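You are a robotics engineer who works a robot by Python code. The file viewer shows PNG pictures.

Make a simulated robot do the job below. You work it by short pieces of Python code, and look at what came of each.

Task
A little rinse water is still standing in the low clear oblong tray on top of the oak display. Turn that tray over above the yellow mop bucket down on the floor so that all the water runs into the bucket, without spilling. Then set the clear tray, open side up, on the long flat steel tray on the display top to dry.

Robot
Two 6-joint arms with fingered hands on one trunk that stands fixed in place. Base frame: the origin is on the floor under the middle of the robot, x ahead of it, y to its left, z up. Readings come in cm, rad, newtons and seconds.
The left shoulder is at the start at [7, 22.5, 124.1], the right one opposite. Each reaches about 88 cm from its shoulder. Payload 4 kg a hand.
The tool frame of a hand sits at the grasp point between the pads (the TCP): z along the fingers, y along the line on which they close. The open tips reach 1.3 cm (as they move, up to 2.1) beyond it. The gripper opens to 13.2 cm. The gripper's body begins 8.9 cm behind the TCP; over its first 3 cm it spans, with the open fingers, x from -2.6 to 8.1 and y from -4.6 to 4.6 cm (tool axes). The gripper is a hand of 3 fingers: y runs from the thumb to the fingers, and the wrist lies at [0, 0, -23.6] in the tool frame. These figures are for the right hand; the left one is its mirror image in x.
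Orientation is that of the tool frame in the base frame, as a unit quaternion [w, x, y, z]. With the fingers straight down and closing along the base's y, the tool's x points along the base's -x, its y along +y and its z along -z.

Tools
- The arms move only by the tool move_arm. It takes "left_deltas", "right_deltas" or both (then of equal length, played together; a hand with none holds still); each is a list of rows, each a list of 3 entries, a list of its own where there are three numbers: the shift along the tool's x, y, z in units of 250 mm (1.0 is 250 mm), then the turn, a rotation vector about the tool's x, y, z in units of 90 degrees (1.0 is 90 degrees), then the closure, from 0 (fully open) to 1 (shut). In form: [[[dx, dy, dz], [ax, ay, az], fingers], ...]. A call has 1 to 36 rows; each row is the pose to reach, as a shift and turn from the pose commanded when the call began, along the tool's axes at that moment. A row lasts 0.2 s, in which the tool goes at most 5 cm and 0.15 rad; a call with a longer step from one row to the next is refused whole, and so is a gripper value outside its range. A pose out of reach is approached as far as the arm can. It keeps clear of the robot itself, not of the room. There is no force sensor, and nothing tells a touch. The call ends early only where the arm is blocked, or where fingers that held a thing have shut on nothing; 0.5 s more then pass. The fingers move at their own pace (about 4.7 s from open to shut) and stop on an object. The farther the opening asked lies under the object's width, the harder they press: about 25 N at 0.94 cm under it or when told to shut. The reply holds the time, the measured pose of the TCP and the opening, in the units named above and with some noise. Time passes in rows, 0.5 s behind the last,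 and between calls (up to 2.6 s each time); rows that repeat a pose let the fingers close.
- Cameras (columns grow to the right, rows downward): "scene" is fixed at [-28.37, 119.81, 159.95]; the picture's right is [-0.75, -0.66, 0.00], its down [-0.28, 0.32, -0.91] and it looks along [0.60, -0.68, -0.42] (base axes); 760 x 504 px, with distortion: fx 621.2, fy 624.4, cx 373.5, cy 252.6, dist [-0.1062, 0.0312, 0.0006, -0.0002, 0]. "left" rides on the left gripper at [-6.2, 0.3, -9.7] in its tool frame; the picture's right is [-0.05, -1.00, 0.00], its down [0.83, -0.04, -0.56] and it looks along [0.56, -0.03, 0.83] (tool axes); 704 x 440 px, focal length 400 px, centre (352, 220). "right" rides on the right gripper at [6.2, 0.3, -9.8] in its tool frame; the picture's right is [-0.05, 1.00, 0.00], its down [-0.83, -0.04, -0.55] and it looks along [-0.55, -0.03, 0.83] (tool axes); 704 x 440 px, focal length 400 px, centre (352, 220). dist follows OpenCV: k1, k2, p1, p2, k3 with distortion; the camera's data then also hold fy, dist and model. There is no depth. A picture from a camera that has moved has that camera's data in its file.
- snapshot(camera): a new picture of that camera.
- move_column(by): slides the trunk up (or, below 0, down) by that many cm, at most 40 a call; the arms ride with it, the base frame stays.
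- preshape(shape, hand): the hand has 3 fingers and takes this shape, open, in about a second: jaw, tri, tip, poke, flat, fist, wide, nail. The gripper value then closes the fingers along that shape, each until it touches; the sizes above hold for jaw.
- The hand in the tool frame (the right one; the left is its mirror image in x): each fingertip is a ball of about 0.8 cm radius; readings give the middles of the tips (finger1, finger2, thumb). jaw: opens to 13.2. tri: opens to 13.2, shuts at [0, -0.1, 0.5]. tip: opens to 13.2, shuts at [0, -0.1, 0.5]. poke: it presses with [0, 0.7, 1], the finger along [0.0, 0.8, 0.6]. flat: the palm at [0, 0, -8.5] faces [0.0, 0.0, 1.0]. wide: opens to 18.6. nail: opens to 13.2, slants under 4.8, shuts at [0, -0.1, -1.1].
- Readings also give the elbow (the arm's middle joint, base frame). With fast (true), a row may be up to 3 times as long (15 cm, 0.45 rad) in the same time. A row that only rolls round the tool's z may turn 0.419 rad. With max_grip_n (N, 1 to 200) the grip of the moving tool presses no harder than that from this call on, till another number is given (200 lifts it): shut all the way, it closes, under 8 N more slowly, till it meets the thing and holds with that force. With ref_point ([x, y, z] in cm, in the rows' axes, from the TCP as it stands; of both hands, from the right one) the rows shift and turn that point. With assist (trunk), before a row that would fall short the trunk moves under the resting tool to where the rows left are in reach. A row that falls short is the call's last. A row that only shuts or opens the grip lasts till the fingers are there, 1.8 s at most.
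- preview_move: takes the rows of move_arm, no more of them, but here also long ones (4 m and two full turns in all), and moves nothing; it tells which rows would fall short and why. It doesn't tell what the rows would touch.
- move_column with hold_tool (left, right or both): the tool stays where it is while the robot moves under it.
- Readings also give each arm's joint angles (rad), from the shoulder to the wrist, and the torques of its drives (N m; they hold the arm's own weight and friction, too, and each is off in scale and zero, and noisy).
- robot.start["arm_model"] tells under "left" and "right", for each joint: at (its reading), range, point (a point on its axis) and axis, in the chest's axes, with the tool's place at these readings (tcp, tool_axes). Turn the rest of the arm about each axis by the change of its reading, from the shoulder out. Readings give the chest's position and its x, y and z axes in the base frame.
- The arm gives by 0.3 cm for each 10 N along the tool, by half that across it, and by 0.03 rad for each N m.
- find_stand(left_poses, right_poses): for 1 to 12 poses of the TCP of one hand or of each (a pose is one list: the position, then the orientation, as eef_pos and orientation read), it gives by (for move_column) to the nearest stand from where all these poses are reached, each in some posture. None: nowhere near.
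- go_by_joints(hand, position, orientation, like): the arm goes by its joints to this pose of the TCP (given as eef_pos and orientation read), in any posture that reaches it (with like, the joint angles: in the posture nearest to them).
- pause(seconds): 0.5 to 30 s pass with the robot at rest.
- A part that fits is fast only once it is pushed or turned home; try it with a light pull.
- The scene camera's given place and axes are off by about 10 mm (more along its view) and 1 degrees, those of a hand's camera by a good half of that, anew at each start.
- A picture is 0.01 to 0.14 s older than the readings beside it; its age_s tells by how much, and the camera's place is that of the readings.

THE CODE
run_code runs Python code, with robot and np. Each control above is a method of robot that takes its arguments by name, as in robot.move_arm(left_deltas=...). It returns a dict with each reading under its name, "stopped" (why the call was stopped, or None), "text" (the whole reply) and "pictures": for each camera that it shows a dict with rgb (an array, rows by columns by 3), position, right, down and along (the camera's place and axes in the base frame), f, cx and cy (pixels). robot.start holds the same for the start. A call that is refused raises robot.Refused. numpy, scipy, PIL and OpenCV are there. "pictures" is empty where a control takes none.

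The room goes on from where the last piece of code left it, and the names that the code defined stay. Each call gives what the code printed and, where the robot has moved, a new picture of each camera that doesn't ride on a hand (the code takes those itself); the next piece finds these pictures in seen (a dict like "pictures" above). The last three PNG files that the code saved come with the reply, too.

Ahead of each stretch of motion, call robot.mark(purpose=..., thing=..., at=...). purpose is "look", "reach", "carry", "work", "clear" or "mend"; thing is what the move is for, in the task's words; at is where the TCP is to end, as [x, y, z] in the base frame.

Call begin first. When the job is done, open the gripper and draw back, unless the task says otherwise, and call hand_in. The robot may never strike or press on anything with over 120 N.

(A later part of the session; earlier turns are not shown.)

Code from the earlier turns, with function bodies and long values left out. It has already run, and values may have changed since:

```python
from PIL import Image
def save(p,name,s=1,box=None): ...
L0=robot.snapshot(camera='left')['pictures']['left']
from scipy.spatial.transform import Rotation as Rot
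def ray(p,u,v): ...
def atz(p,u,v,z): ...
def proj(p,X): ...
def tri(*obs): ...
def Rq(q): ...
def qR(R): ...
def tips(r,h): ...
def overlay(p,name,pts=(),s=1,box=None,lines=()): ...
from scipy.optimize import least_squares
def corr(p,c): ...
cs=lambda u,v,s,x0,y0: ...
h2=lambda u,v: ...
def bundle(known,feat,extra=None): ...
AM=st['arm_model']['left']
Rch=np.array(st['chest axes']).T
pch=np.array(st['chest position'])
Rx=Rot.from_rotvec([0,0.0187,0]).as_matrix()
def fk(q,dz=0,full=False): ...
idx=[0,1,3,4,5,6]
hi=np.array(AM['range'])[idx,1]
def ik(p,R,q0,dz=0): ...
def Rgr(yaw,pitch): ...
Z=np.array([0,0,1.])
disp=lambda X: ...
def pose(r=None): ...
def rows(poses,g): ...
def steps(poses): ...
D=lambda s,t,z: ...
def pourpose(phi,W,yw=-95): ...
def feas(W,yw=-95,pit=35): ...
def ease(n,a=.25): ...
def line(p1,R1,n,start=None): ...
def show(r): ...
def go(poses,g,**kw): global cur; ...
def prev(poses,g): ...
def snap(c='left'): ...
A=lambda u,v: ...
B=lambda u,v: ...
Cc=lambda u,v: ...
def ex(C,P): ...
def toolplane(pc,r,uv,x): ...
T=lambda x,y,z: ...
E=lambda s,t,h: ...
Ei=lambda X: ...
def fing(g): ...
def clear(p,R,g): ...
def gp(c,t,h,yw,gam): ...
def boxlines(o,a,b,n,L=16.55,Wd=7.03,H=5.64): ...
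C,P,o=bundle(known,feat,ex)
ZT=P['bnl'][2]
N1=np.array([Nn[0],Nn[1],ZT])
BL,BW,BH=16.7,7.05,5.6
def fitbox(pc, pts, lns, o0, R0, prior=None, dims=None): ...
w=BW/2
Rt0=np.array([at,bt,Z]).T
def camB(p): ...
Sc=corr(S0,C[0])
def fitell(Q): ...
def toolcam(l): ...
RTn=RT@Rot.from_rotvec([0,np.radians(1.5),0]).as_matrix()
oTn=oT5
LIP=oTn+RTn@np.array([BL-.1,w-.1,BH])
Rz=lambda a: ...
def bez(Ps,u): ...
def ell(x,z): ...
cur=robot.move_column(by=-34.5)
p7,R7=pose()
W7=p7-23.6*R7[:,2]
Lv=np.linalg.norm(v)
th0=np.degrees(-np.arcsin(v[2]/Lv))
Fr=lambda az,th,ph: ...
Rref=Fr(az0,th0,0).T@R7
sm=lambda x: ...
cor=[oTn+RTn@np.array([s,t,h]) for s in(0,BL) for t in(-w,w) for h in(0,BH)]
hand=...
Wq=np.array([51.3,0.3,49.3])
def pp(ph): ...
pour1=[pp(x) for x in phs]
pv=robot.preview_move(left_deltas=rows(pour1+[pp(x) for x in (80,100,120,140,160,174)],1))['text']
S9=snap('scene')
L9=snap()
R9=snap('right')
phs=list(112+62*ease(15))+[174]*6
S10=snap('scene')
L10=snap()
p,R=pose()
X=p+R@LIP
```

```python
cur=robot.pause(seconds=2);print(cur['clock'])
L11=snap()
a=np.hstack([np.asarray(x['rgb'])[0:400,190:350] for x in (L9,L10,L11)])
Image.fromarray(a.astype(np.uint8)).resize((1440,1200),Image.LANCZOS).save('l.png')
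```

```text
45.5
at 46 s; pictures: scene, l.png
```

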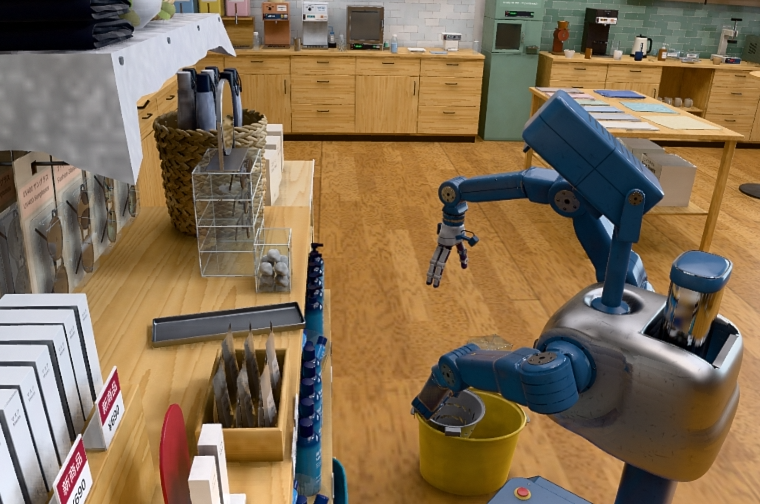

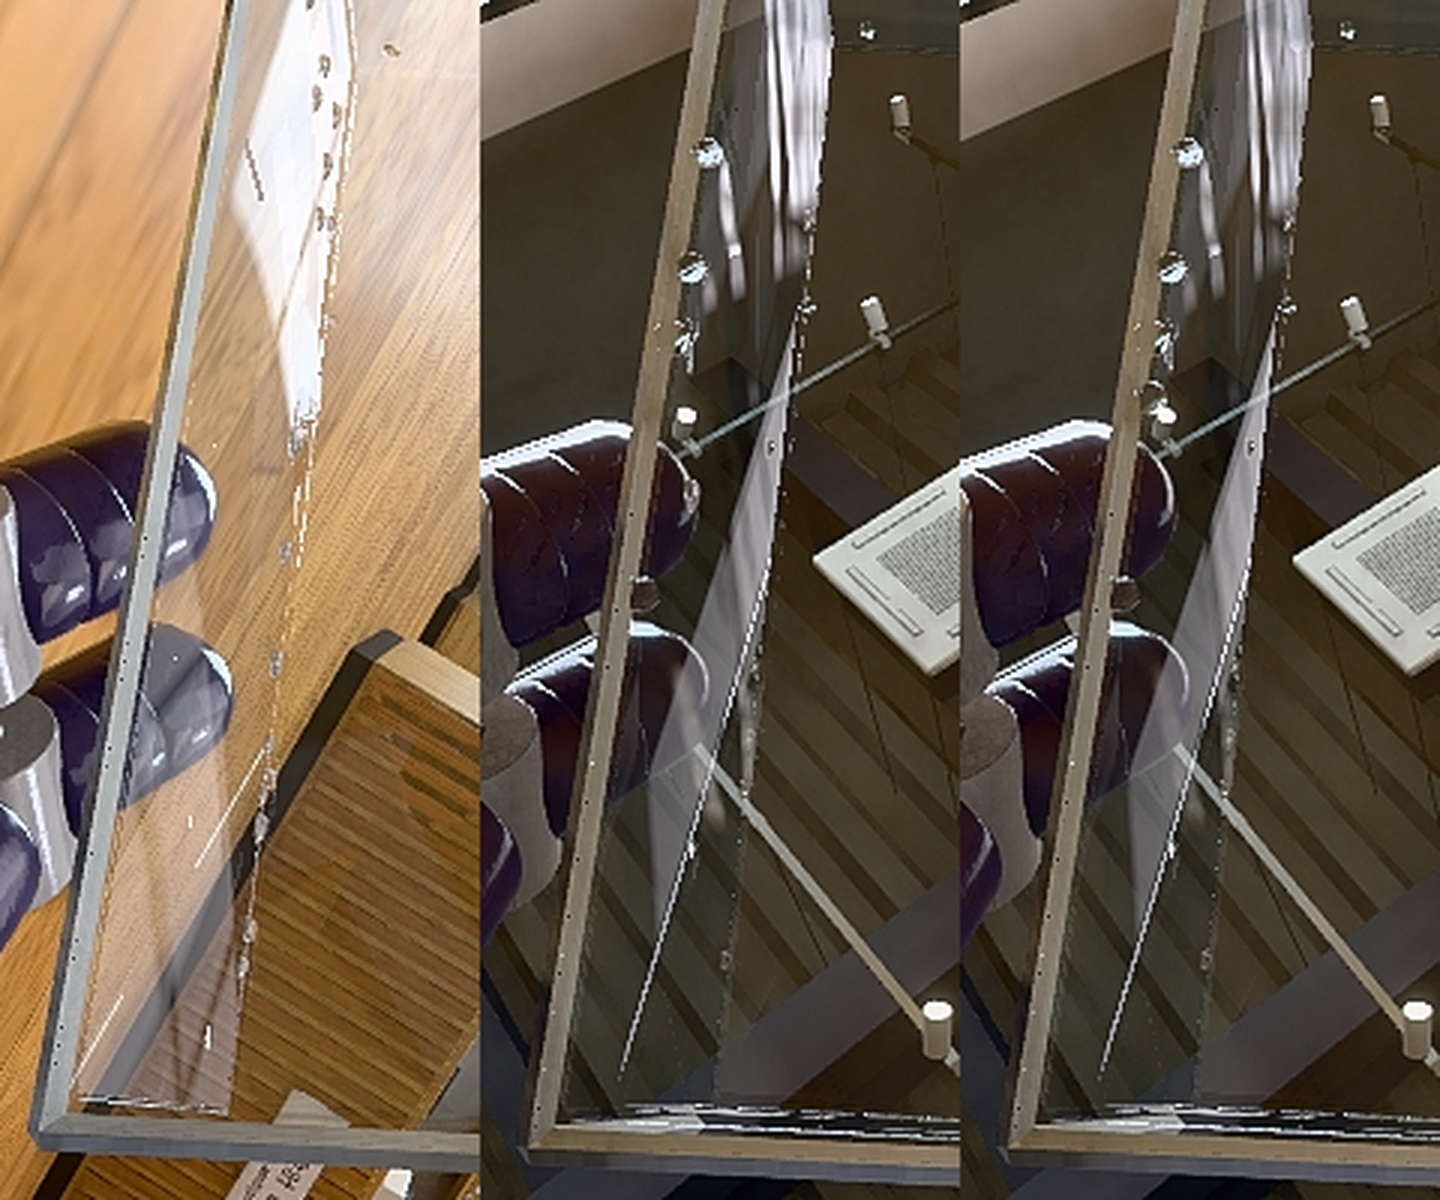

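```python
zr=101.25
ST=[atz(Sc,*cs(*uv,7,140,280),zr) for uv in [(92,275),(90,435),(1153,298),(1097,155)]];print(ST)
M1=np.mean(ST,0);a1=(ST[0]+ST[1]-ST[2]-ST[3]);a1/=np.linalg.norm(a1);yaw1=np.degrees(np.arctan2(a1[1],a1[0]));b1=np.cross(Z,a1);print(M1,yaw1)
def traypose(c,yaw,zb):  # tray bottom centre -> tool
    Rt=Rz(yaw);R=Rt@RTn.T;o=np.array([c[0],c[1],zb])-Rt[:,0]*8.1
    return o-R@oTn,R
for dz in (-10,-5,0,6):
  for zb in (100.4,106):
    p,R=traypose(M1,yaw1,zb);q,e=ik(p,R,[2.7,.8,0,1.8,0,1.2,0],dz);pts_=fk(q,dz,True)[2]
    print(dz,zb,q,round(e,2),'wrist',pts_[5],'elbow',pts_[3],Ei(pts_[3]))
print('wood box',[Ei(atz(Sc,u,v,ZT)) for u,v in [(283,461),(226,461)]])
for h in (6,7,8): print([Ei(atz(Sc,u,v,ZT+h)) for u,v in [(283,431),(197,431),(289,349),(218,349)]])
print('steel',[Ei(x) for x in ST])
print('cotton',[Ei(atz(Sc,*cs(*uv,8,230,160),111)) for uv in [(192,678),(472,678),(488,546),(228,546)]])
print('tower',[Ei(atz(Sc,u,v,ZT)) for u,v in [(201,276),(256,276)]])
print(fk(cur['left_joint angles'],-34.5)[0],cur['left_eef_pos'])
```

```text
[array([ 66.25 ,  71.374, 101.25 ]), array([ 59.331,  75.586, 101.25 ]), array([ 45.046,  52.532, 101.25 ]), array([ 51.857,  48.296, 101.25 ])]
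[ 55.621  61.947 101.25 ] 58.13337986985229
-10 100.4 [2.964 1.1   0.    2.008 0.878 1.282 0.238] 0.0 wrist [ 43.643  41.724 117.089] elbow [ 15.132  51.264 127.718] [-59.986 -27.501  27.58 ]
-10 106 [2.967 0.886 0.    1.934 1.087 1.22  0.218] 1.27 wrist [ 45.337  40.939 122.234] elbow [ 16.198  47.499 133.403] [-56.559 -29.39   33.265]
-5 100.4 [2.824 1.109 0.    2.011 0.778 1.246 0.366] 0.0 wrist [ 43.643  41.725 117.09 ] elbow [ 16.91   51.392 131.537] [-58.828 -26.147  31.399]
-5 106 [2.967 1.079 0.    2.003 0.899 1.277 0.236] 0.1 wrist [ 43.777  41.652 122.652] elbow [ 15.203  50.952 133.323] [-59.714 -27.671  33.186]
0 100.4 [2.644 1.052 0.    1.989 0.701 1.18  0.544] 0.0 wrist [ 43.643  41.726 117.091] elbow [ 19.827  50.537 136.378] [-56.169 -24.674  36.24 ]
0 106 [2.843 1.111 0.    2.012 0.789 1.253 0.348] 0.0 wrist [ 43.643  41.725 122.69 ] elbow [ 16.644  51.43  136.607] [-59.042 -26.31   36.469]
6 100.4 [2.403 0.934 0.    1.931 0.628 1.094 0.795] 0.0 wrist [ 43.643  41.727 117.092] elbow [ 24.696  48.444 141.845] [-51.257 -22.683  41.707]
6 106 [2.629 1.046 0.    1.986 0.695 1.174 0.56 ] 0.0 wrist [ 43.643  41.726 122.691] elbow [ 20.113  50.429 142.374] [-55.891 -24.546  42.236]
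wood box [array([-74.702,  -3.713,   0.   ]), array([-74.562,   4.032,   0.   ])]
[array([-75.624,  -4.032,   6.   ]), array([-75.454,   7.161,   6.   ]), array([-56.292,  -3.682,   6.   ]), array([-56.134,   7.503,   6.   ])]
[array([-76.8  ,  -4.152,   7.   ]), array([-76.633,   6.835,   7.   ]), array([-57.823,  -3.808,   7.   ]), array([-57.668,   7.171,   7.   ])]
[array([-77.976,  -4.272,   8.   ]), array([-77.812,   6.51 ,   8.   ]), array([-59.354,  -3.935,   8.   ]), array([-59.202,   6.839,   8.   ])]
steel [array([-38.35 ,  22.989,   1.112]), array([-46.209,  21.03 ,   1.112]), array([-39.857,  -5.336,   1.112]), array([-32.056,  -3.471,   1.112])]
cotton [array([-26.316,   4.978,  10.862]), array([-26.373,  -1.929,  10.862]), array([-17.752,  -1.809,  10.862]), array([-17.709,   5.012,  10.862])]
tower [array([-18.407,  17.801,   0.   ]), array([-18.526,   5.92 ,   0.   ])]
[ 48.922 -21.777  56.595] [48.22, -21.9, 56.68]
at 46 s; pictures: none, as the robot has not moved
```

```python
robot.mark(purpose='carry',thing='clear oblong tray',at=traypose(M1,yaw1,100.4)[0].tolist())
cur=robot.move_column(by=34.5);show(cur)
qa=np.array(cur['left_joint angles']);qa,_=ik(*pose(),qa)
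ph_,Rh_=traypose(M1-a1*1.5,yaw1,106.5);qb,_=ik(ph_,Rh_,[2.8,1.1,0,2,.8,1.25,.35]);print(qa,qb)
body=np.array(cor+[oTn+RTn@np.array([BL/2,t,0]) for t in(-w,w)]+hand+[np.array(x) for x in [(1,-7,-5),(-1,-7,-5),(4.3,0,-11),(4,0,-23.6),(0,4.5,-23.6),(0,-4.5,-23.6),(-4,0,-23.6)]])
def sdbox(Q,a,b):
    d=np.maximum(np.array(a)-Q,Q-np.array(b));return np.linalg.norm(np.maximum(d,0),axis=1)+np.minimum(d.max(1),0)
OBS=[((-150,-9,-101),(100,80,-8)),((-150,-5.4,-101),(100,80,1.2)),((-26.4,-1.9,0),(-17.7,5,11)),((-18.6,5.9,0),(.8,18,42)),((-77,-4,0),(-56,7.5,17))]
def clr(p,R):
    Q=p+body@R.T;Qe=(Q-N1)@Rt0
    return np.array([sdbox(Qe,*o_).min() for o_ in OBS]+[sdbox(Q,(46,-20,118),(59,-2,150)).min(),sdbox(Q,(-20,-16,0),(17,16,135)).min()])
us=np.linspace(0,1,17)
def path(x,us):
    c1=qa+(qb-qa)/3;c2=qa+(qb-qa)*2/3;c1=c1.copy();c2=c2.copy();c1[idx]+=x[:6];c2[idx]+=x[6:]
    return [bez([qa,c1,c2,qb],u) for u in us]
def res(x):
    r=list(x*1.5)
    for u,q in zip(us,path(x,us)):
        need=np.array([8,5.2+3*min(1,(1-u)*6),5,7,6,9,9])
        r+=list(np.maximum(need-clr(*fk(q)),0));r+=list(30*np.maximum(q[idx]-(hi-.08),0))+[30*max(0,-.385-q[1])]
    return r
print([clr(*fk(q)).min().round(1) for q in path(np.zeros(12),us)])
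so=least_squares(res,np.zeros(12),max_nfev=30);print(so.x,so.cost)
for q in path(so.x,us):
    p,R=fk(q);print(q.round(2),p.round(0),clr(p,R).round(0),round(np.degrees(np.arccos((R@RTn)[2,2]))))
```

```text
stopped None t 50.3
left_eef_pos [48.32, -21.77, 91.02]
left_orientation [0.565, 0.35, -0.471, 0.58]
left_finger_gap 6.34
left_fingertips [[-1.2, 3.84, 0.41], [1.14, 3.85, 0.56], [0.07, -4.18, 0.4]]
left_joint angles [1.203, -0.387, 0.0, 0.707, 1.847, -1.621, 1.869]
left_joint torques [15.88, -3.38, -0.17, -4.28, 0.58, -1.15, -0.05]
chest position [2.38, -0.04, 124.08]
[ 1.195 -0.386  0.     0.696  1.845 -1.62   1.872] [2.877 1.122 0.    2.063 0.792 1.301 0.352]
[np.float64(21.9), np.float64(18.9), np.float64(13.0), np.float64(8.3), np.float64(3.3), np.float64(-3.4), np.float64(-11.0), np.float64(-14.3), np.float64(-17.5), np.float64(-17.8), np.float64(-14.4), np.float64(-11.0), np.float64(-7.7), np.float64(-4.5), np.float64(-1.4), np.float64(1.8), np.float64(3.7)]
[ 0.258 -0.322  1.562 -0.171 -2.323 -0.998  0.698  0.53  -0.749  0.258
  0.533 -1.555] 151.42027627072872
[ 1.19 -0.39  0.    0.7   1.84 -1.62  1.87] [ 48. -22.  91.] [26. 29. 41. 44. 66. 22. 25.] 163
[ 1.35 -0.34  0.    1.03  1.75 -1.81  1.6 ] [ 44. -16.  93.] [24. 27. 37. 41. 61. 20. 21.] 162
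[ 1.51 -0.27  0.    1.29  1.67 -1.9   1.33] [ 44. -11.  96.] [20. 24. 32. 36. 55. 16. 21.] 155
[ 1.67 -0.18  0.    1.47  1.61 -1.89  1.08] [ 45.  -6. 100.] [17. 20. 26. 31. 50. 13. 22.] 143
[ 1.82 -0.07  0.    1.59  1.55 -1.79  0.85] [ 48.  -3. 103.] [14. 16. 21. 28. 46. 10. 25.] 128
[ 1.98  0.05  0.    1.66  1.49 -1.63  0.64] [ 51.   1. 105.] [13. 12. 17. 24. 43.  9. 28.] 109
[ 2.12  0.18  0.    1.7   1.44 -1.4   0.45] [ 56.   5. 107.] [15. 11. 12. 19. 40.  8. 33.] 90
[ 2.26  0.31  0.    1.7   1.4  -1.13  0.29] [ 61.  10. 109.] [14. 11.  9. 16. 37. 10. 37.] 70
[ 2.39  0.45  0.    1.68  1.35 -0.83  0.15] [ 67.  18. 111.] [14.  7.  8. 11. 33. 18. 39.] 52
[ 2.51  0.58  0.    1.66  1.3  -0.51  0.05] [ 71.  28. 114.] [17.  8.  5.  3. 29. 28. 41.] 37
[ 2.62  0.7   0.    1.63  1.26 -0.17 -0.02] [ 72.  39. 116.] [19. 10.  2. -3. 26. 37. 43.] 25
[ 2.71  0.82  0.    1.62  1.2   0.16 -0.06] [ 71.  50. 117.] [21. 11.  4. -5. 23. 45. 44.] 17
[ 2.79  0.92  0.    1.63  1.14  0.47 -0.06] [ 67.  58. 117.] [21. 11.  5.  4. 20. 48. 44.] 11
[ 2.84  1.01  0.    1.66  1.07  0.75 -0.03] [ 62.  63. 116.] [19. 10.  7. 10. 14. 49. 44.] 7
[2.88 1.07 0.   1.74 0.99 0.99 0.05] [ 58.  64. 114.] [17.  8.  8. 13. 10. 48. 42.] 4
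[2.89 1.11 0.   1.87 0.9  1.18 0.18] [ 55.  62. 112.] [16.  7.  6. 14. 10. 45. 39.] 2
[2.88 1.12 0.   2.06 0.79 1.3  0.35] [ 53.  58. 110.] [14.  5.  4. 12. 12. 40. 33.] 0
at 50 s; pictures: scene
```

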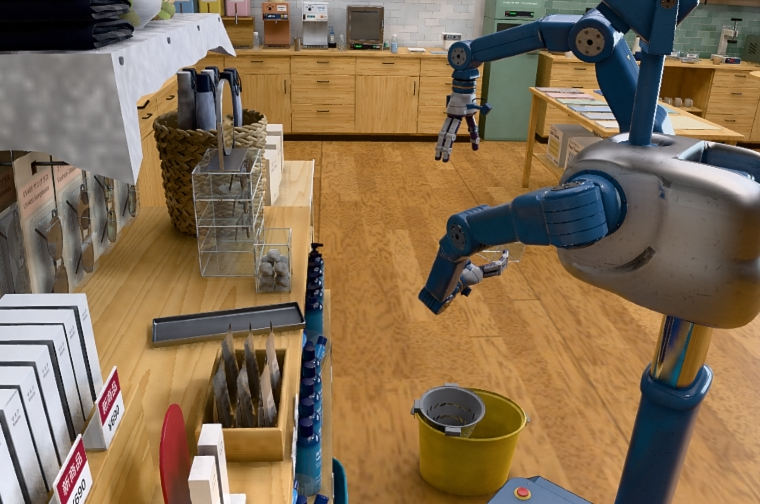

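```python
from scipy.interpolate import CubicSpline
def fkv(Q,dz=0):
    n=len(Q);R=np.tile(np.eye(3),(n,1,1));t=np.zeros((n,3))
    for i in idx:
        p=np.array(AM['point'][i]);a=np.array(AM['axis'][i]);a=a/np.linalg.norm(a)
        Ri=Rot.from_rotvec(np.outer(Q[:,i]-AM['at'][i],a)).as_matrix()
        t=t+np.einsum('nij,nj->ni',R,p-Ri@p);R=R@Ri
    M=Rx@Rch
    U,_,Vt=np.linalg.svd(M@R@np.array(AM['tool_axes']).T)
    return (R@np.array(AM['tcp'])+t)@M.T+Rx@pch+Z*dz,U@Vt
body=np.array([oTn+RTn@np.array([s,t,h]) for s in np.linspace(0,BL,5) for t in(-w,0,w) for h in(0,BH)]+hand+[np.array(x) for x in [(1,-7,-5),(-1,-7,-5),(4.3,0,-11),(4,0,-23.6),(0,4.5,-23.6),(0,-4.5,-23.6),(-4,0,-23.6)]])
OBS=[((-150,-9,-101),(100,80,-8)),((-150,-5.4,-101),(100,80,1.2)),((-26.4,-1.9,0),(-17.7,5,11)),((-18.6,5.9,0),(.8,18,23.5)),((-16,9,0),(-2,15,42)),((-77,-4,0),(-56,7.5,17))]
def clrv(p,R,dz):
    Q=(p[:,None]+np.einsum('nij,kj->nki',R,body));n=len(p);Q=Q.reshape(-1,3);Qe=(Q-N1)@Rt0
    return np.array([sdbox(Qe,*o_) for o_ in OBS]+[sdbox(Q-Z*dz,(46,-20,118),(59,-2,150)),sdbox(Q-Z*dz,(-20,-16,0),(17,16,135))]).reshape(8,n,-1).min(2).T
us=np.linspace(0,1,41);kn=np.linspace(0,1,6)
def solve(dz,via):
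    qb,_=ik(*traypose(M1-a1*2,yaw1,107),[2.8,1.1,0,2,.8,1.25,.35],dz)
    def spl(x):
        K=np.zeros((6,7));K[0]=qa;K[-1]=qb;K[1:-1,idx]=x.reshape(4,6);return CubicSpline(kn,K,bc_type='natural')
    need=np.tile([7,5.5,5,6,6,6,9,7.],(41,1));need[-4:,2]=[4.6,4.3,4,3.7]
    def res(x):
        Q=spl(x)(us);p,R=fkv(Q,dz)
        dr=Rot.from_matrix(np.swapaxes(R[:-1],1,2)@R[1:]).as_rotvec()
        return np.r_[np.maximum(need-clrv(p,R,dz),0).ravel()*2,60*np.maximum(Q[:,idx]-(hi-.09),0).ravel(),60*np.maximum(-.386+.2*(Q[:,3]-.7)-Q[:,1],0),8*np.diff(Q,axis=0).ravel(),15*dr.ravel(),.3*np.diff(p,axis=0).ravel()]
    s=least_squares(res,np.array(via)[:,idx].ravel(),max_nfev=150);return s.cost,spl(s.x)
via=[[1.7,-.2,0,1.5,1.7,-1,1.4],[2.3,0,0,2.1,1.3,-.3,.8],[2.75,.1,0,2.35,.8,.7,.5],[2.87,.5,0,2.35,.7,1.5,.5]]
SOL={}
for dz in (0,6):
    c,sp=solve(dz,via);SOL[dz]=sp;print('dz',dz,c)
    Q=sp(np.linspace(0,1,21));p,R=fkv(Q,dz)
    for q,pp_,RR,cl in zip(Q,p,R,clrv(p,R,dz)): print(q.round(2),pp_.round(0),cl.round(1),round(np.degrees(np.arccos(min(1,(RR@RTn)[2,2])))))
```

```text
dz 0 137.29389851612038
[ 1.19 -0.39  0.    0.7   1.84 -1.62  1.87] [ 48. -22.  91.] [25.6 29.2 41.4 43.7 46.9 66.5 21.9 24.8] 163
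[ 1.38 -0.34  0.    0.86  1.7  -1.55  1.78] [ 50. -19.  91.] [21.  24.6 36.7 37.6 40.9 63.8 20.7 26.7] 149
[ 1.57 -0.3   0.    1.02  1.54 -1.47  1.7 ] [ 52. -15.  92.] [17.5 20.6 32.5 32.4 35.9 60.  19.1 28.5] 136
[ 1.77 -0.24  0.    1.19  1.38 -1.39  1.62] [ 53. -10.  94.] [14.3 16.7 27.1 28.1 31.3 56.2 16.9 30.1] 123
[ 1.97 -0.17  0.    1.35  1.2  -1.3   1.55] [54. -5. 97.] [16.4 13.6 22.4 24.2 27.3 52.4 13.7 31.2] 110
[ 2.18 -0.09  0.    1.52  1.02 -1.2   1.5 ] [ 54.   2. 101.] [16.2 16.  18.5 21.7 24.8 48.1  9.9 30.8] 99
[ 2.39  0.    0.    1.69  0.82 -1.08  1.45] [ 53.   7. 105.] [18.7 15.2 18.3 21.  24.1 43.9  9.2 29.4] 87
[ 2.57  0.08  0.    1.84  0.63 -0.91  1.42] [ 51.  12. 107.] [16.4 16.8 18.9 22.2 25.2 40.9 11.3 27.9] 75
[ 2.72  0.13  0.    1.99  0.46 -0.7   1.39] [ 51.  16. 108.] [12.7 14.9 17.7 23.  26.1 39.4 13.9 27.6] 61
[ 2.82  0.13  0.    2.12  0.31 -0.43  1.36] [ 52.  19. 108.] [10.5  9.7 16.2 21.  24.1 39.  16.1 25.8] 45
[ 2.87  0.11  0.    2.23  0.23 -0.13  1.32] [ 54.  22. 109.] [ 8.6  6.1 13.5 16.4 19.5 38.8 17.6 23.3] 29
[2.89 0.07 0.   2.32 0.22 0.18 1.28] [ 56.  23. 111.] [12.3  4.1 11.7 12.9 16.  38.2 18.6 21.5] 15
[2.9  0.01 0.   2.38 0.32 0.45 1.23] [ 57.  26. 114.] [16.8  8.   9.3  9.9 13.  36.8 20.2 20.2] 6
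[ 2.89 -0.03  0.    2.43  0.53  0.67  1.16] [ 57.  30. 116.] [20.2 11.4  4.3  6.   9.1 33.5 21.3 19.3] 10
[ 2.89 -0.05  0.    2.45  0.81  0.85  1.07] [ 54.  35. 118.] [21.5 13.1  4.7  4.4  7.7 29.2 21.5 19. ] 15
[ 2.88 -0.02  0.    2.44  1.07  0.98  0.98] [ 51.  40. 118.] [21.6 13.5  5.   5.7  9.7 24.4 22.1 19.1] 17
[2.88 0.08 0.   2.41 1.25 1.08 0.86] [ 48.  43. 118.] [21.2 13.   5.1 10.8 14.4 19.2 23.5 19.6] 16
[2.88 0.26 0.   2.35 1.28 1.16 0.74] [ 48.  45. 117.] [20.4 11.7  5.2 13.2 16.4 16.5 25.7 21.8] 12
[2.88 0.51 0.   2.27 1.19 1.22 0.61] [ 49.  48. 116.] [19.3 10.3  5.  13.3 16.7 15.8 29.2 25.3] 8
[2.89 0.81 0.   2.18 1.01 1.27 0.48] [ 51.  52. 114.] [17.9  8.7  4.6 12.2 16.2 15.  34.2 29. ] 4
[2.9  1.12 0.   2.08 0.8  1.32 0.34] [ 52.  57. 111.] [14.9  5.7  3.7 12.4 16.  11.9 39.8 33. ] 0
dz 6 97.38623333048996
[ 1.19 -0.39  0.    0.7   1.84 -1.62  1.87] [ 48. -22.  97.] [25.6 29.2 39.9 41.9 45.2 65.6 21.9 24.8] 163
[ 1.4  -0.33  0.    0.86  1.71 -1.51  1.82] [ 52. -19.  97.] [20.5 23.6 35.3 35.4 38.9 62.5 20.9 28.2] 148
[ 1.6  -0.28  0.    1.03  1.58 -1.39  1.77] [ 55. -15.  98.] [17.4 19.1 30.8 30.6 34.1 59.2 19.3 31.3] 134
[ 1.8  -0.23  0.    1.19  1.45 -1.26  1.72] [ 57. -10. 100.] [17.7 15.9 26.2 26.7 29.9 56.2 16.3 33.9] 120
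[ 1.99 -0.17  0.    1.34  1.32 -1.12  1.68] [ 59.  -4. 103.] [17.5 16.7 22.3 23.4 26.5 53.  13.2 35.7] 107
[ 2.18 -0.11  0.    1.49  1.18 -0.97  1.65] [ 61.   1. 106.] [18.6 15.  20.9 21.5 24.6 49.8 12.  36.8] 94
[ 2.36 -0.06  0.    1.63  1.04 -0.79  1.63] [ 61.   7. 109.] [13.4 15.  21.  20.9 24.2 47.3 10.8 37.1] 81
[ 2.51 -0.02  0.    1.76  0.89 -0.59  1.63] [ 61.  12. 112.] [11.   9.4 18.3 19.  22.1 45.6 12.2 34.8] 67
[ 2.64 -0.    0.    1.9   0.72 -0.36  1.64] [ 61.  17. 114.] [11.1  5.8 16.5 14.8 17.9 44.6 15.1 31.6] 52
[ 2.74 -0.01  0.    2.03  0.55 -0.1   1.67] [ 61.  21. 116.] [14.4  5.5 12.7 10.  13.1 42.7 17.4 28.3] 36
[ 2.81 -0.03  0.    2.16  0.4   0.17  1.7 ] [ 61.  24. 119.] [19.8 10.6 12.   7.1 10.2 40.9 18.9 25.4] 22
[ 2.86 -0.05  0.    2.27  0.3   0.44  1.7 ] [ 61.  25. 122.] [25.6 16.4 12.5  6.3  9.4 40.  19.6 23.1] 14
[ 2.88 -0.06  0.    2.36  0.3   0.68  1.66] [ 61.  26. 125.] [28.3 20.1 13.7  5.8  8.9 38.9 20.3 21.5] 16
[ 2.89 -0.04  0.    2.41  0.41  0.89  1.56] [ 59.  29. 127.] [30.  21.8 14.3  5.6  7.2 36.4 21.1 20.6] 21
[2.88 0.02 0.   2.44 0.59 1.04 1.41] [ 57.  34. 128.] [30.8 22.3 14.5  6.2  5.7 32.5 21.9 20.5] 24
[2.86 0.11 0.   2.43 0.79 1.16 1.25] [ 54.  39. 128.] [30.3 21.6 13.7  5.9  5.5 27.7 23.1 20.4] 23
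[2.83 0.24 0.   2.4  0.92 1.23 1.08] [ 52.  43. 126.] [28.5 19.7 11.4  7.7 10.2 23.3 24.8 21.2] 19
[2.8  0.41 0.   2.34 0.97 1.27 0.93] [ 51.  46. 123.] [25.8 16.8  8.1 10.6 13.5 20.  27.2 23.4] 13
[2.76 0.61 0.   2.26 0.93 1.27 0.79] [ 52.  49. 119.] [22.8 13.6  5.2 11.9 15.  17.4 30.5 26.7] 8
[2.73 0.83 0.   2.16 0.83 1.26 0.67] [ 53.  53. 115.] [19.3 10.1  4.  11.3 15.3 15.2 34.8 29.9] 3
[2.69 1.07 0.   2.06 0.7  1.24 0.55] [ 52.  57. 111.] [14.9  5.7  3.7 12.4 16.  11.9 39.8 33. ] 0
at 50 s; pictures: none, as the robot has not moved
```

```python
sp=SOL[0];uu=np.linspace(0,1,801);Q=sp(uu);p,R=fkv(Q)
dr=Rot.from_matrix(np.swapaxes(R[:-1],1,2)@R[1:]).magnitude();dp=np.linalg.norm(np.diff(p,axis=0),axis=1);dq=np.abs(np.diff(Q,axis=0)).max(1)
m=np.r_[0,np.cumsum(((dr/.15)**8+(dp/4.6)**8+(dq/.24)**8)**(1/8))];print(dr.sum(),dp.sum(),m[-1])
un=np.interp(ease(36,.075)*m[-1],m,uu);pn,Rn=fkv(sp(un));sweep=list(zip(pn,Rn))
prev(sweep,1)
sub=sweep[1::2]+[traypose(M1,yaw1,100.4)]
prev(sub,1)
print(np.round(sp(un)[:,idx],2))
```

```text
4.2466481572658825 95.21261078511563 31.367359316189404
(np.float64(4.0744459687879075), 0.13805763660934817) every row is in reach
left fingertips at the last pose, as now bent (base frame): [[49.4, 59.8, 111.9], [48.8, 58.8, 109.8], [56.0, 55.1, 110.7]]
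(np.float64(8.110253525827149), 0.2760569458120031) every row is in reach
left fingertips at the last pose, as now bent (base frame): [[50.5, 61.6, 105.3], [49.8, 60.5, 103.2], [57.1, 56.9, 104.1]]
[[ 1.22 -0.38  0.72  1.82 -1.61  1.86]
 [ 1.3  -0.36  0.79  1.76 -1.58  1.82]
 [ 1.4  -0.34  0.88  1.68 -1.54  1.77]
 [ 1.51 -0.31  0.97  1.59 -1.5   1.72]
 [ 1.62 -0.28  1.06  1.5  -1.45  1.68]
 [ 1.74 -0.25  1.16  1.4  -1.4   1.63]
 [ 1.86 -0.21  1.26  1.31 -1.35  1.59]
 [ 1.97 -0.17  1.35  1.2  -1.3   1.55]
 [ 2.09 -0.13  1.45  1.1  -1.25  1.52]
 [ 2.21 -0.08  1.54  0.99 -1.19  1.49]
 [ 2.33 -0.02  1.64  0.88 -1.12  1.46]
 [ 2.45  0.03  1.74  0.76 -1.03  1.44]
 [ 2.56  0.07  1.83  0.65 -0.93  1.42]
 [ 2.65  0.11  1.92  0.55 -0.82  1.4 ]
 [ 2.72  0.13  1.99  0.46 -0.7   1.39]
 [ 2.77  0.14  2.06  0.38 -0.57  1.37]
 [ 2.81  0.13  2.11  0.32 -0.44  1.36]
 [ 2.84  0.13  2.17  0.27 -0.3   1.34]
 [ 2.87  0.11  2.22  0.23 -0.16  1.33]
 [ 2.88  0.09  2.27  0.21 -0.    1.31]
 [ 2.89  0.07  2.31  0.21  0.16  1.29]
 [ 2.89  0.04  2.35  0.25  0.32  1.26]
 [ 2.9   0.01  2.39  0.33  0.47  1.22]
 [ 2.89 -0.02  2.41  0.45  0.6   1.19]
 [ 2.89 -0.04  2.43  0.58  0.71  1.15]
 [ 2.89 -0.05  2.44  0.72  0.8   1.1 ]
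 [ 2.88 -0.05  2.45  0.86  0.87  1.06]
 [ 2.88 -0.04  2.45  1.    0.94  1.01]
 [ 2.88 -0.    2.44  1.13  1.01  0.95]
 [ 2.88  0.09  2.41  1.25  1.08  0.86]
 [ 2.88  0.28  2.34  1.27  1.17  0.73]
 [ 2.88  0.5   2.27  1.19  1.22  0.62]
 [ 2.89  0.72  2.21  1.07  1.26  0.52]
 [ 2.89  0.92  2.14  0.94  1.29  0.43]
 [ 2.9   1.07  2.1   0.84  1.31  0.37]
 [ 2.9   1.12  2.08  0.8   1.32  0.34]]
at 53 s; pictures: scene
```

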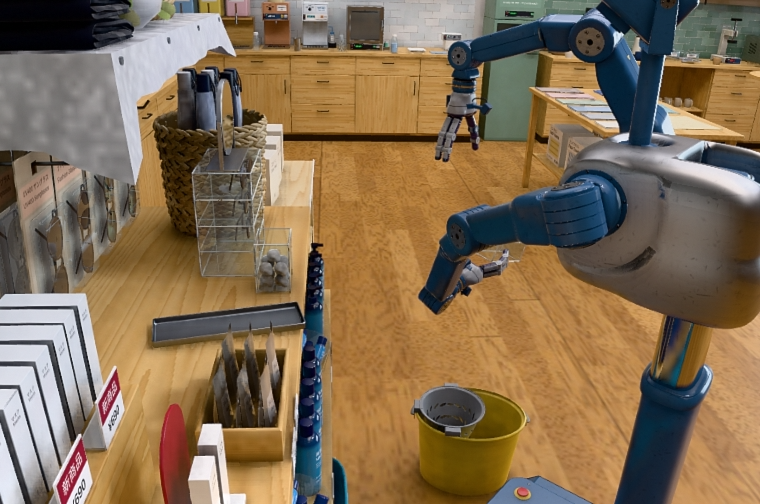

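```python
robot.mark(purpose='carry',thing='clear oblong tray',at=traypose(M1,yaw1,100.4)[0].tolist())
go(sweep,1)
r12=cur;L12=snap();S12=snap('scene')
stl=list(zip(ST,ST[1:]+ST[:1]))
overlay(corr(L12,C[1]),'l.png',[],2,None,stl)
save(S12,'a.png',5,(120,150,400,400))
```

```text
steps (np.float64(4.0744459687879075), 0.13805763660934817)
stopped None t 60.9
left_eef_pos [52.43, 57.05, 111.19]
left_orientation [0.407, -0.432, 0.767, 0.246]
left_finger_gap 6.34
left_fingertips [[-1.2, 3.84, 0.41], [1.14, 3.85, 0.56], [0.07, -4.18, 0.4]]
left_joint angles [2.901, 1.098, 0.0, 2.08, 0.824, 1.323, 0.353]
left_joint torques [8.53, -10.95, -0.16, -2.75, -0.9, 0.34, 0.02]
chest position [2.37, -0.05, 124.08]
err [-0.024 -0.041  0.55 ] [0.007 0.001 0.007]
at 61 s; pictures: scene, l.png, a.png
```

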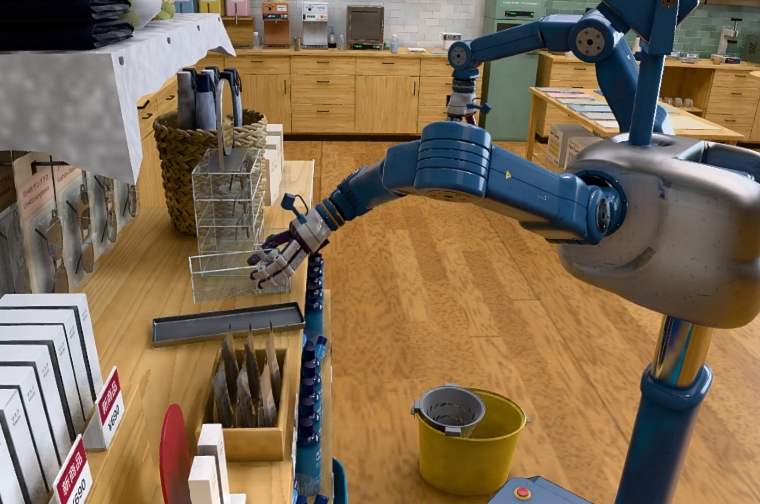

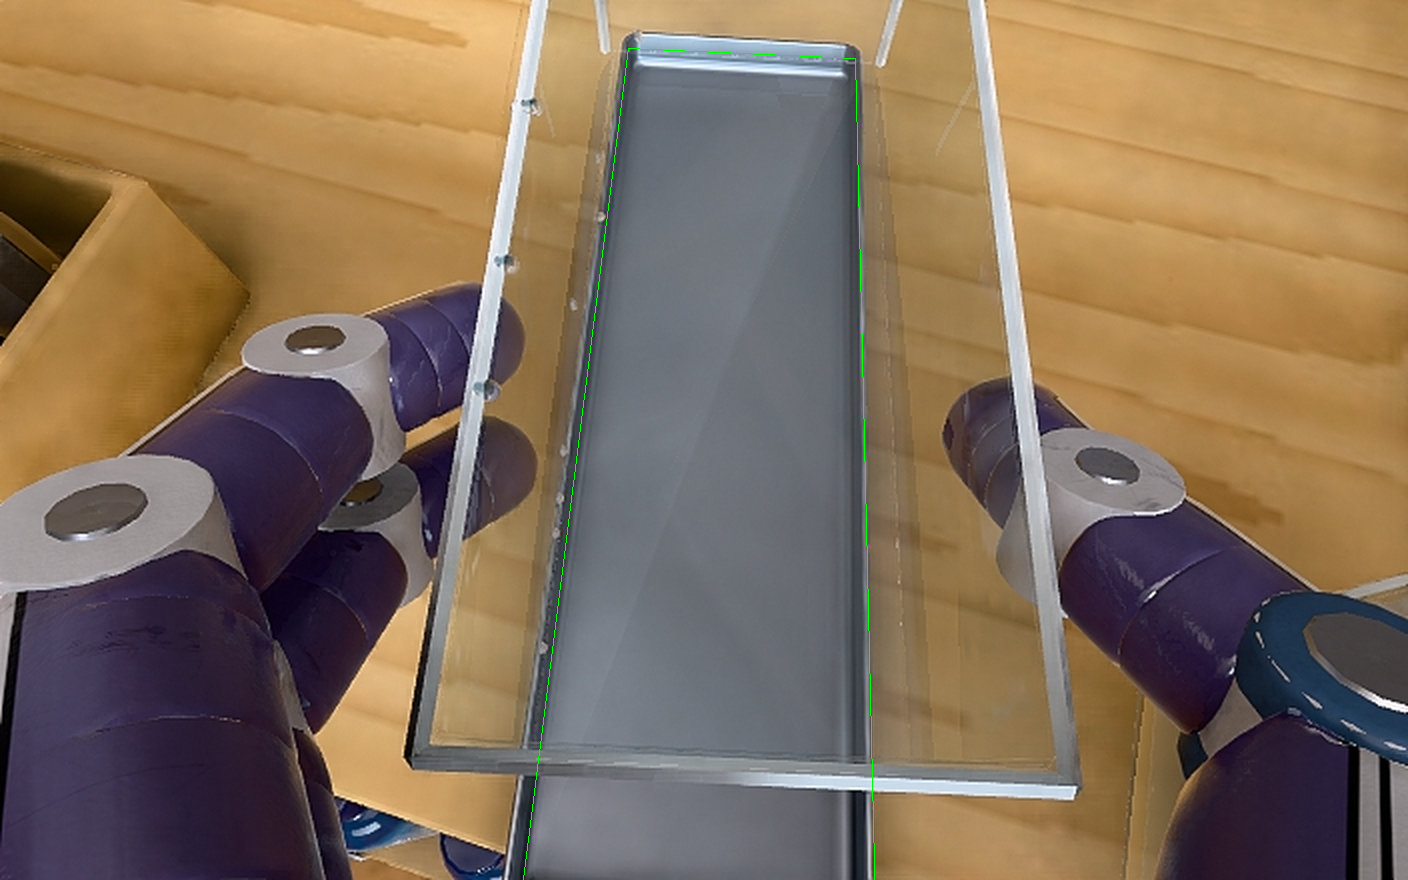

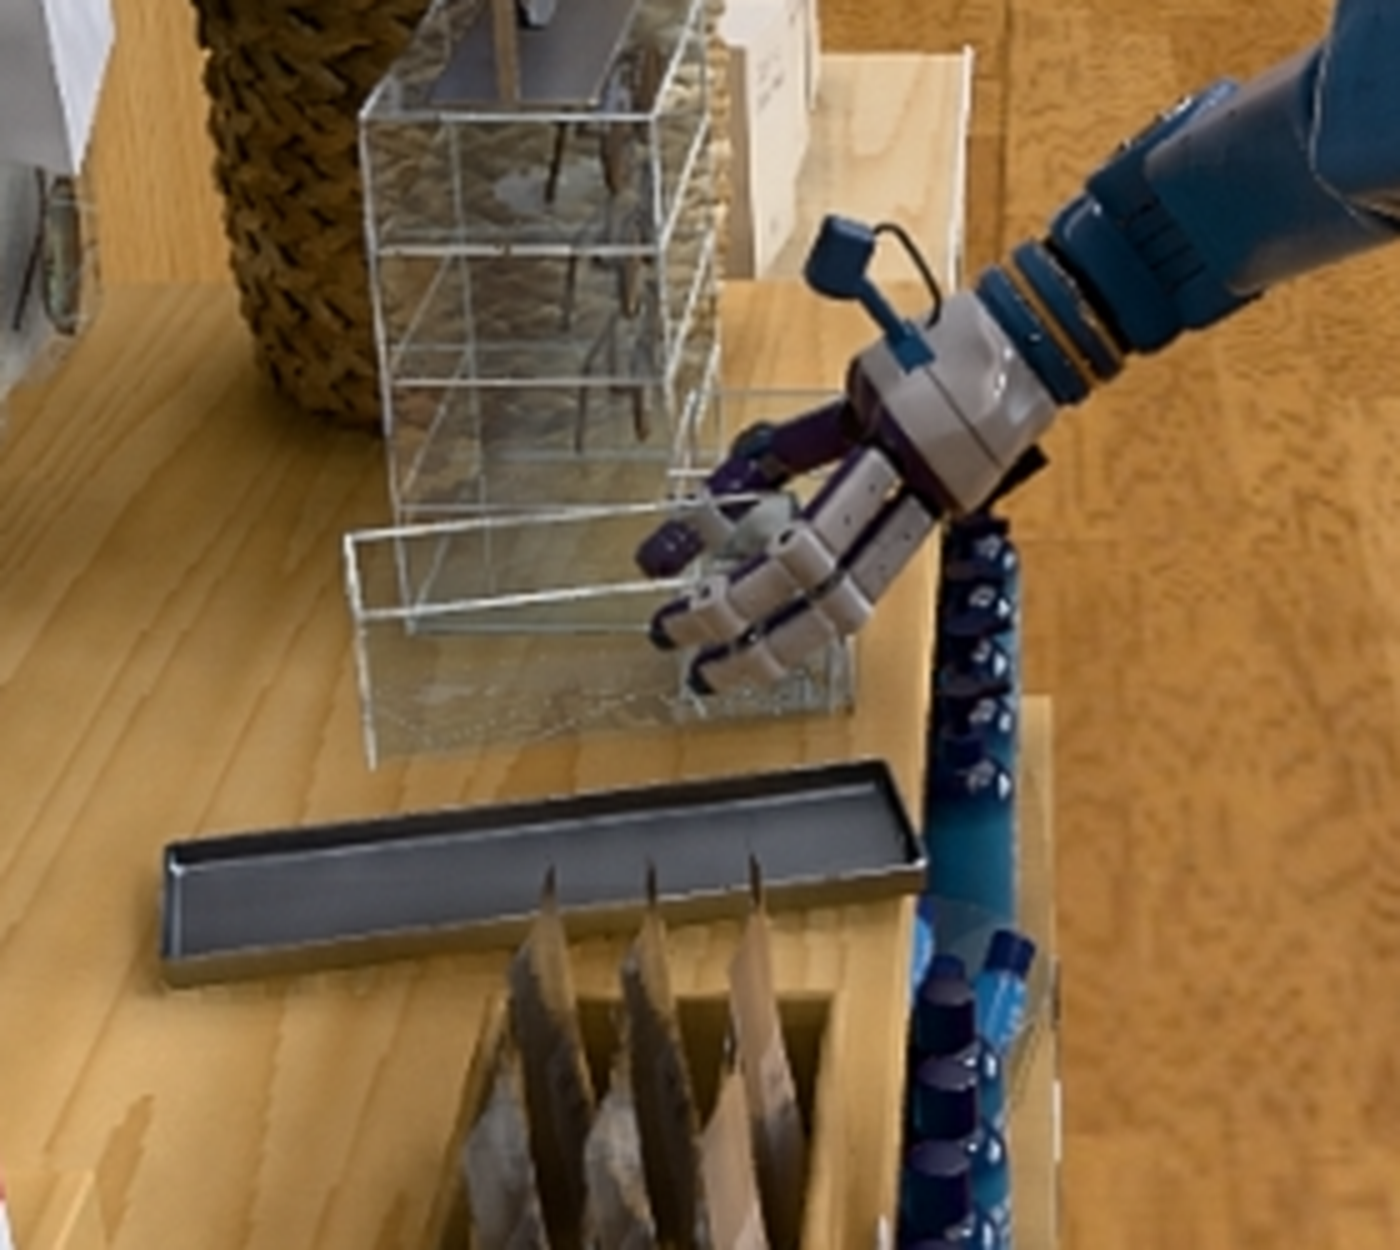

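```python
L12b=snap();S12b=snap('scene');print(L12['position'],L12b['position'])
save(L12b,'a.png',5,(235,0,515,130));save(L12b,'b.png',4,(185,310,555,440));save(S12b,'c.png',8,(140,225,320,360))
```

```text
[ 50.18  52.84 121.63] [ 50.18  52.84 121.63]
at 61 s; pictures: a.png, b.png, c.png
```

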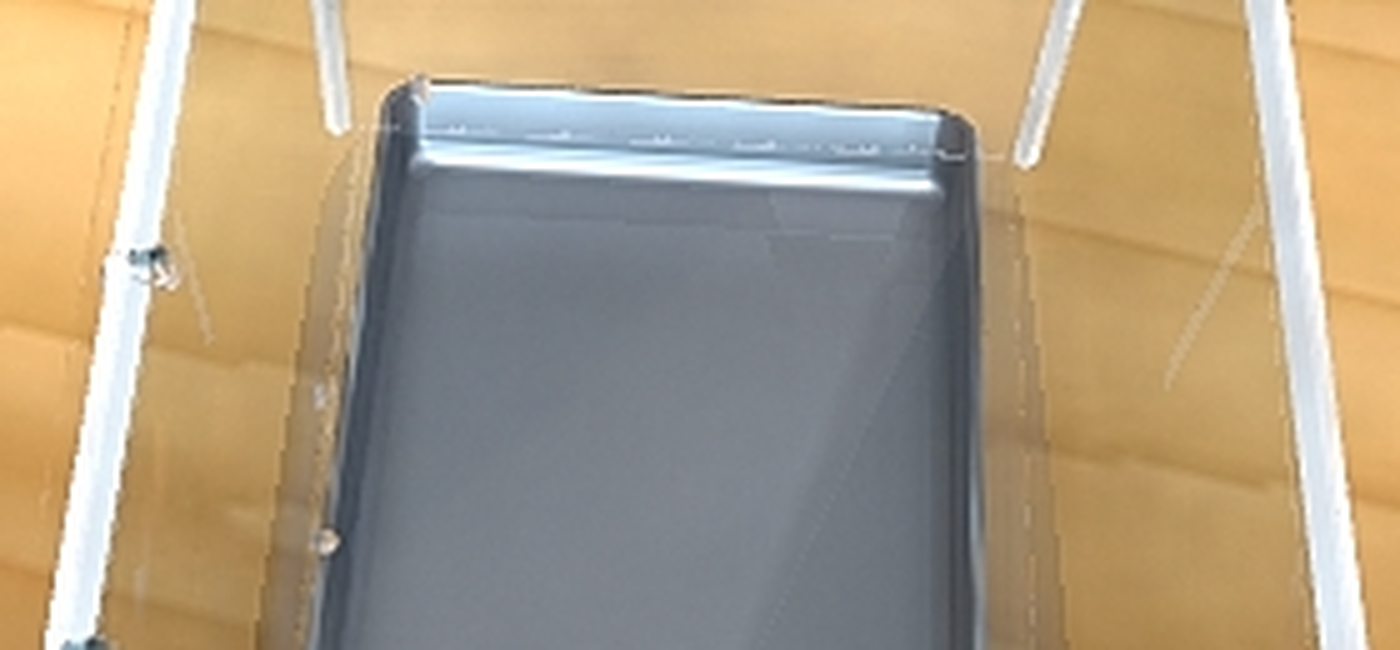

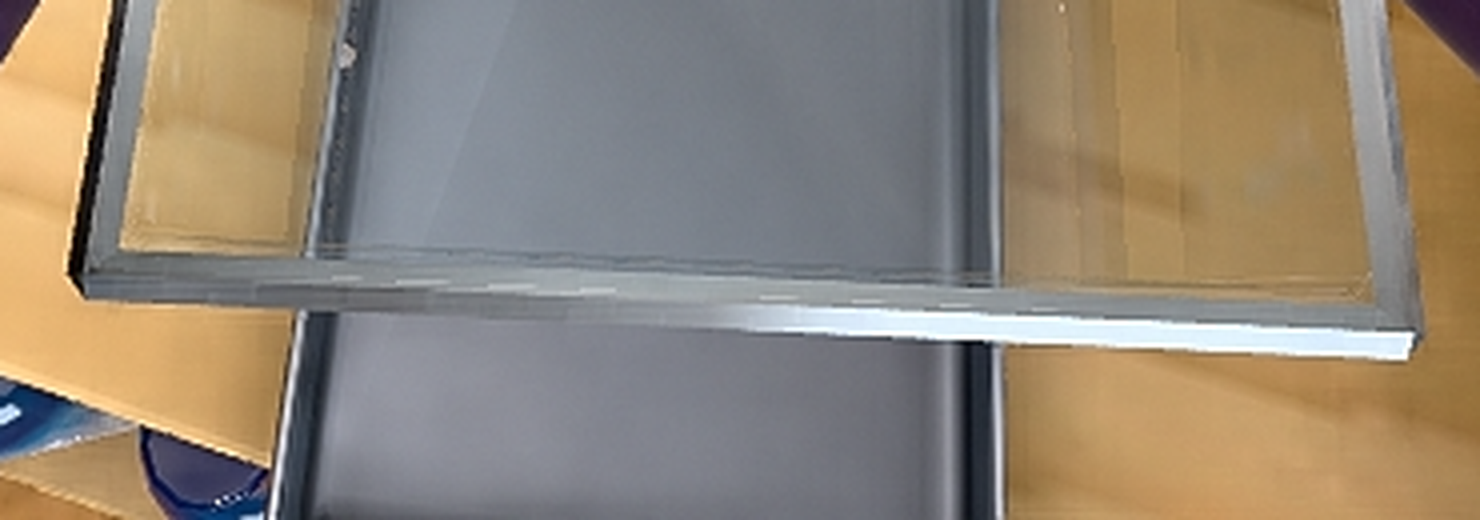

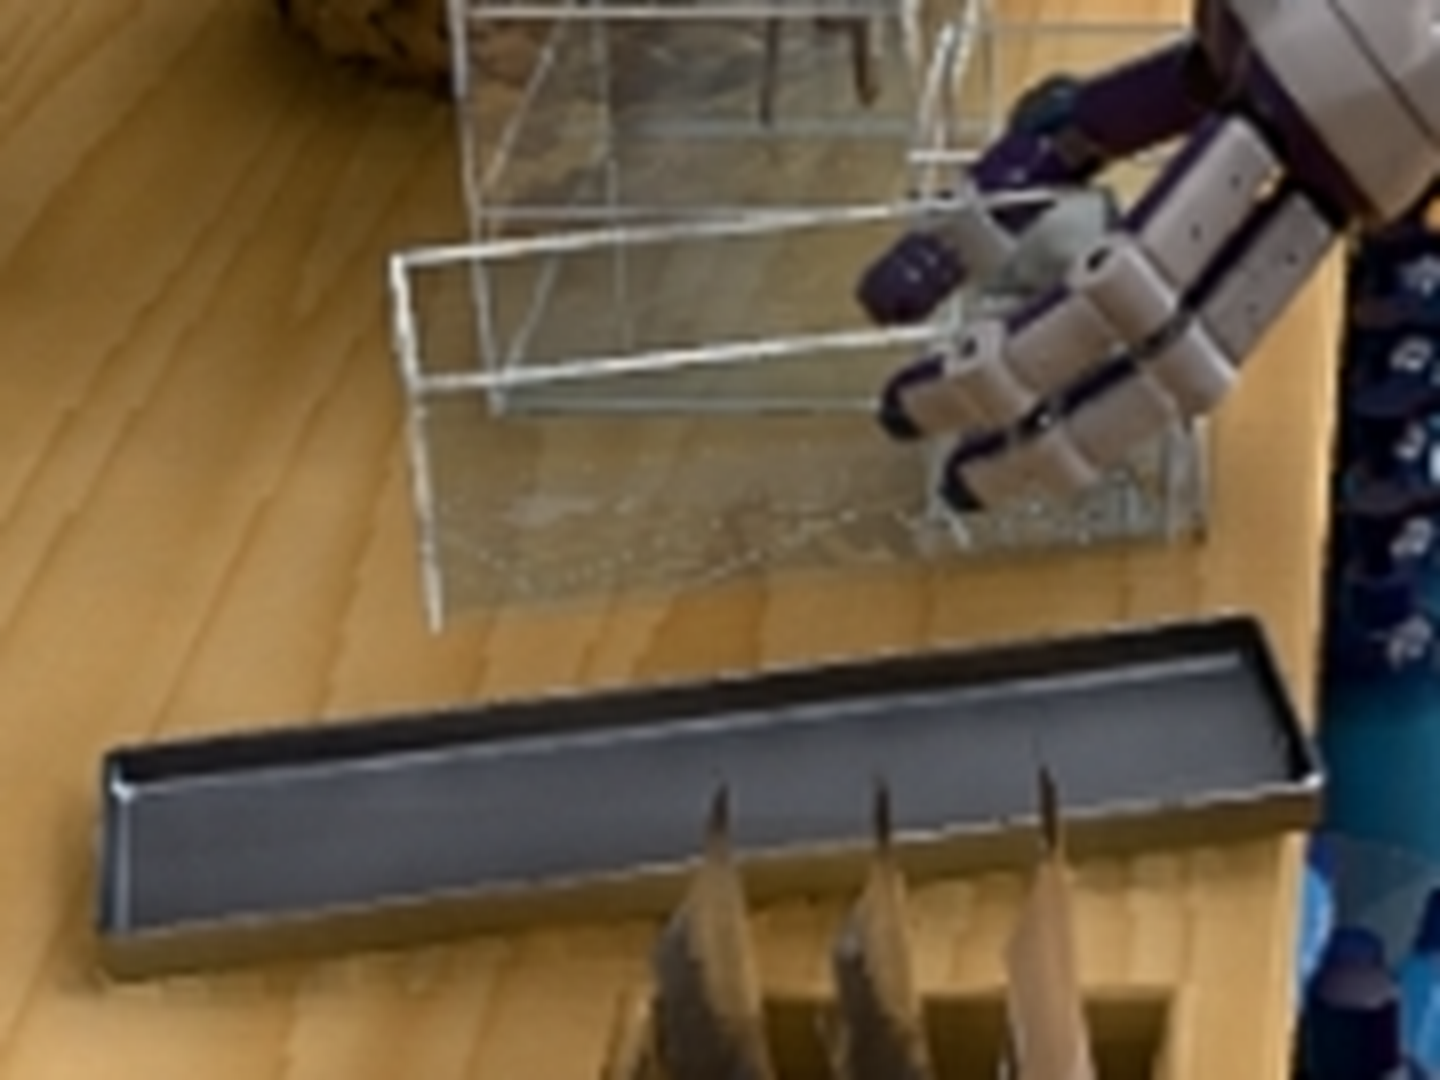

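```python
A2=lambda u,v:cs(u,v,5,235,0);B2=lambda u,v:cs(u,v,4,185,310);C2=lambda u,v:cs(u,v,8,140,225)
p12,R12=pose(r12);o0=p12+R12@oTn;Rb0=R12@RTn
def ld(pc,a,b,uv):
    o,d=ray(pc,*uv);n=np.cross(a-o,b-o);n/=np.linalg.norm(n);return n@d*pc['f']
def unpack(x):
    o=o0+x[:3];R=Rb0@Rot.from_rotvec(x[3:6]).as_matrix();L,W_,H=x[6:9]
    cb=lambda s,t,h:o+R@np.array([s*L,t*W_/2,h*H])
    m=x[9:12];Rs=Rz(x[12]);sb=lambda s,t:m+Rs@np.array([s*x[13]/2,t*x[14]/2,0])
    return o,R,cb,sb
def res(x):
    o,R,cb,sb=unpack(x);S=corr(S12,C[0]+x[15:21]);H=corr(L12,C[1]+x[21:27]);H0=corr(L0,C[1]+x[21:27]);r=[]
    for b,uv in [((0,1,1),B2(97,272)),((0,-1,1),B2(1397,333)),((1,1,0),A2(339,131)),((1,-1,0),A2(1025,165))]: r+=list(proj(H,cb(*b))-uv)
    for a,b,uvs in [((0,1,1),(1,1,1),[A2(173,0),A2(77,620)]),((0,-1,1),(1,-1,1),[A2(1267,0),A2(1341,640)]),((1,1,0),(1,1,1),[A2(325,0)]),((1,-1,0),(1,-1,1),[A2(1068,0)])]:
        r+=[ld(H,cb(*a),cb(*b),uv)/.7 for uv in uvs]
    for b,uv in [((1,-1,1),C2(398,262)),((1,1,1),C2(414,386)),((1,1,0),C2(437,630))]: r+=list((proj(S,cb(*b))-uv)/.5)
    r+=[ld(S,cb(0,1,1),cb(1,1,1),C2(900,336))/.3,ld(S,cb(0,-1,1),cb(1,-1,1),C2(900,211))/.3,ld(S,cb(0,1,0),cb(0,1,1),C2(1172,520))/.7]
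    for cam,a,b,uvs,s in [(H,(1,1),(1,-1),[A2(450,79),A2(930,105)],.7),(H,(1,1),(-1,1),[A2(377,130),A2(312,640),B2(267,515)],.7),(H,(1,-1),(-1,-1),[A2(978,160),A2(988,640),B2(1008,515)],.7),
        (S,(1,-1),(-1,-1),[C2(200,738),C2(1200,617)],.4),(S,(1,1),(-1,1),[C2(200,926),C2(1200,799)],.4),(S,(1,1),(1,-1),[C2(101,850)],.5),(S,(-1,1),(-1,-1),[C2(1292,700)],.5),
        (H0,(1,1),(-1,1),[h2(60,8),h2(360,184)],2.5),(H0,(-1,1),(-1,-1),[h2(402,178),h2(468,35)],2.5)]:
        r+=[ld(cam,sb(*a),sb(*b),uv)/s for uv in uvs]
    for X,uv in zip(tips(r12,'left'),[C2(915,402),C2(978,476),C2(893,290)]): r+=list((proj(S,X)-uv)/1.2)
    r+=list(x[15:21]/[.4,.4,.7,.004,.004,.006])+list(x[21:27]/[.2,.2,.3,.004,.004,.004])+[(x[7]-6.7)/.15]
    return r
s=least_squares(res,np.r_[np.zeros(6),16.3,6.8,5.5,M1,yaw1,27,8.1,np.zeros(12)],x_scale='jac');x=s.x;print(s.cost,np.round(s.fun,1))
o_,R_,cb,sb=unpack(x)
print('dims',x[6:9],'steel',x[9:15],'cams',x[15:])
print('tray ypr',Rot.from_matrix(R_).as_euler('ZYX',degrees=True))
Rs=Rz(x[12]);Ms=x[9:12].copy()
print([Rs.T@(cb(a,b,0)-Ms) for a in(0,1) for b in(1,-1)])
print('tips in tray',[R_.T@(X-o_) for X in tips(r12,'left')])
Sx=corr(S12,C[0]+x[15:21]);c_=sb(1,1)
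for hh in (1.0,1.2,1.4,1.6): print(hh,(proj(Sx,sb(.9,1)-Z*hh)+.5-[140,225])*8)
```

```text
7.264377948051181 [-0.4  0.5  0.3 -0.5  0.3 -0.1 -0.5 -0.2 -0.7  0.4  0.3 -0.1 -0.2 -0.1
  0.1 -0.6  0.2 -0.3  0.1  0.1  0.2  0.7  0.2 -0.2 -0.4  1.  -1.1  0.3
  0.2 -0.4  0.2  0.1  0.  -0.1  0.4  0.7 -0.5 -0.1 -0.6  0.7  0.5 -0.1
 -0.5 -0.6 -0.1  0.3  0.5  0.1  0.1 -0.1 -0.2  0.1  0.6 -0.6  0.9 -0.6
 -1.6 -0.8 -0.5  0.4]
dims [16.233  6.759  5.883] steel [ 55.372  62.093 101.436  57.78   27.394   8.411] cams [ 0.043  0.022 -0.098 -0.001  0.     0.004 -0.113  0.183 -0.182 -0.006
 -0.003 -0.002]
tray ypr [59.163 -1.091  0.747]
[array([-10.557,   2.959,   5.828]), array([-10.393,  -3.798,   5.74 ]), array([5.667, 3.351, 6.137]), array([ 5.832, -3.406,  6.049])]
tips in tray [array([5.708, 3.995, 4.688]), array([4.512, 4.023, 2.671]), array([ 5.037, -4.016,  3.542])]
1.0 [164.256 970.59 ]
1.2 [165.424 978.318]
1.4 [166.592 986.033]
1.6 [167.758 993.735]
at 61 s; pictures: none, as the robot has not moved
```

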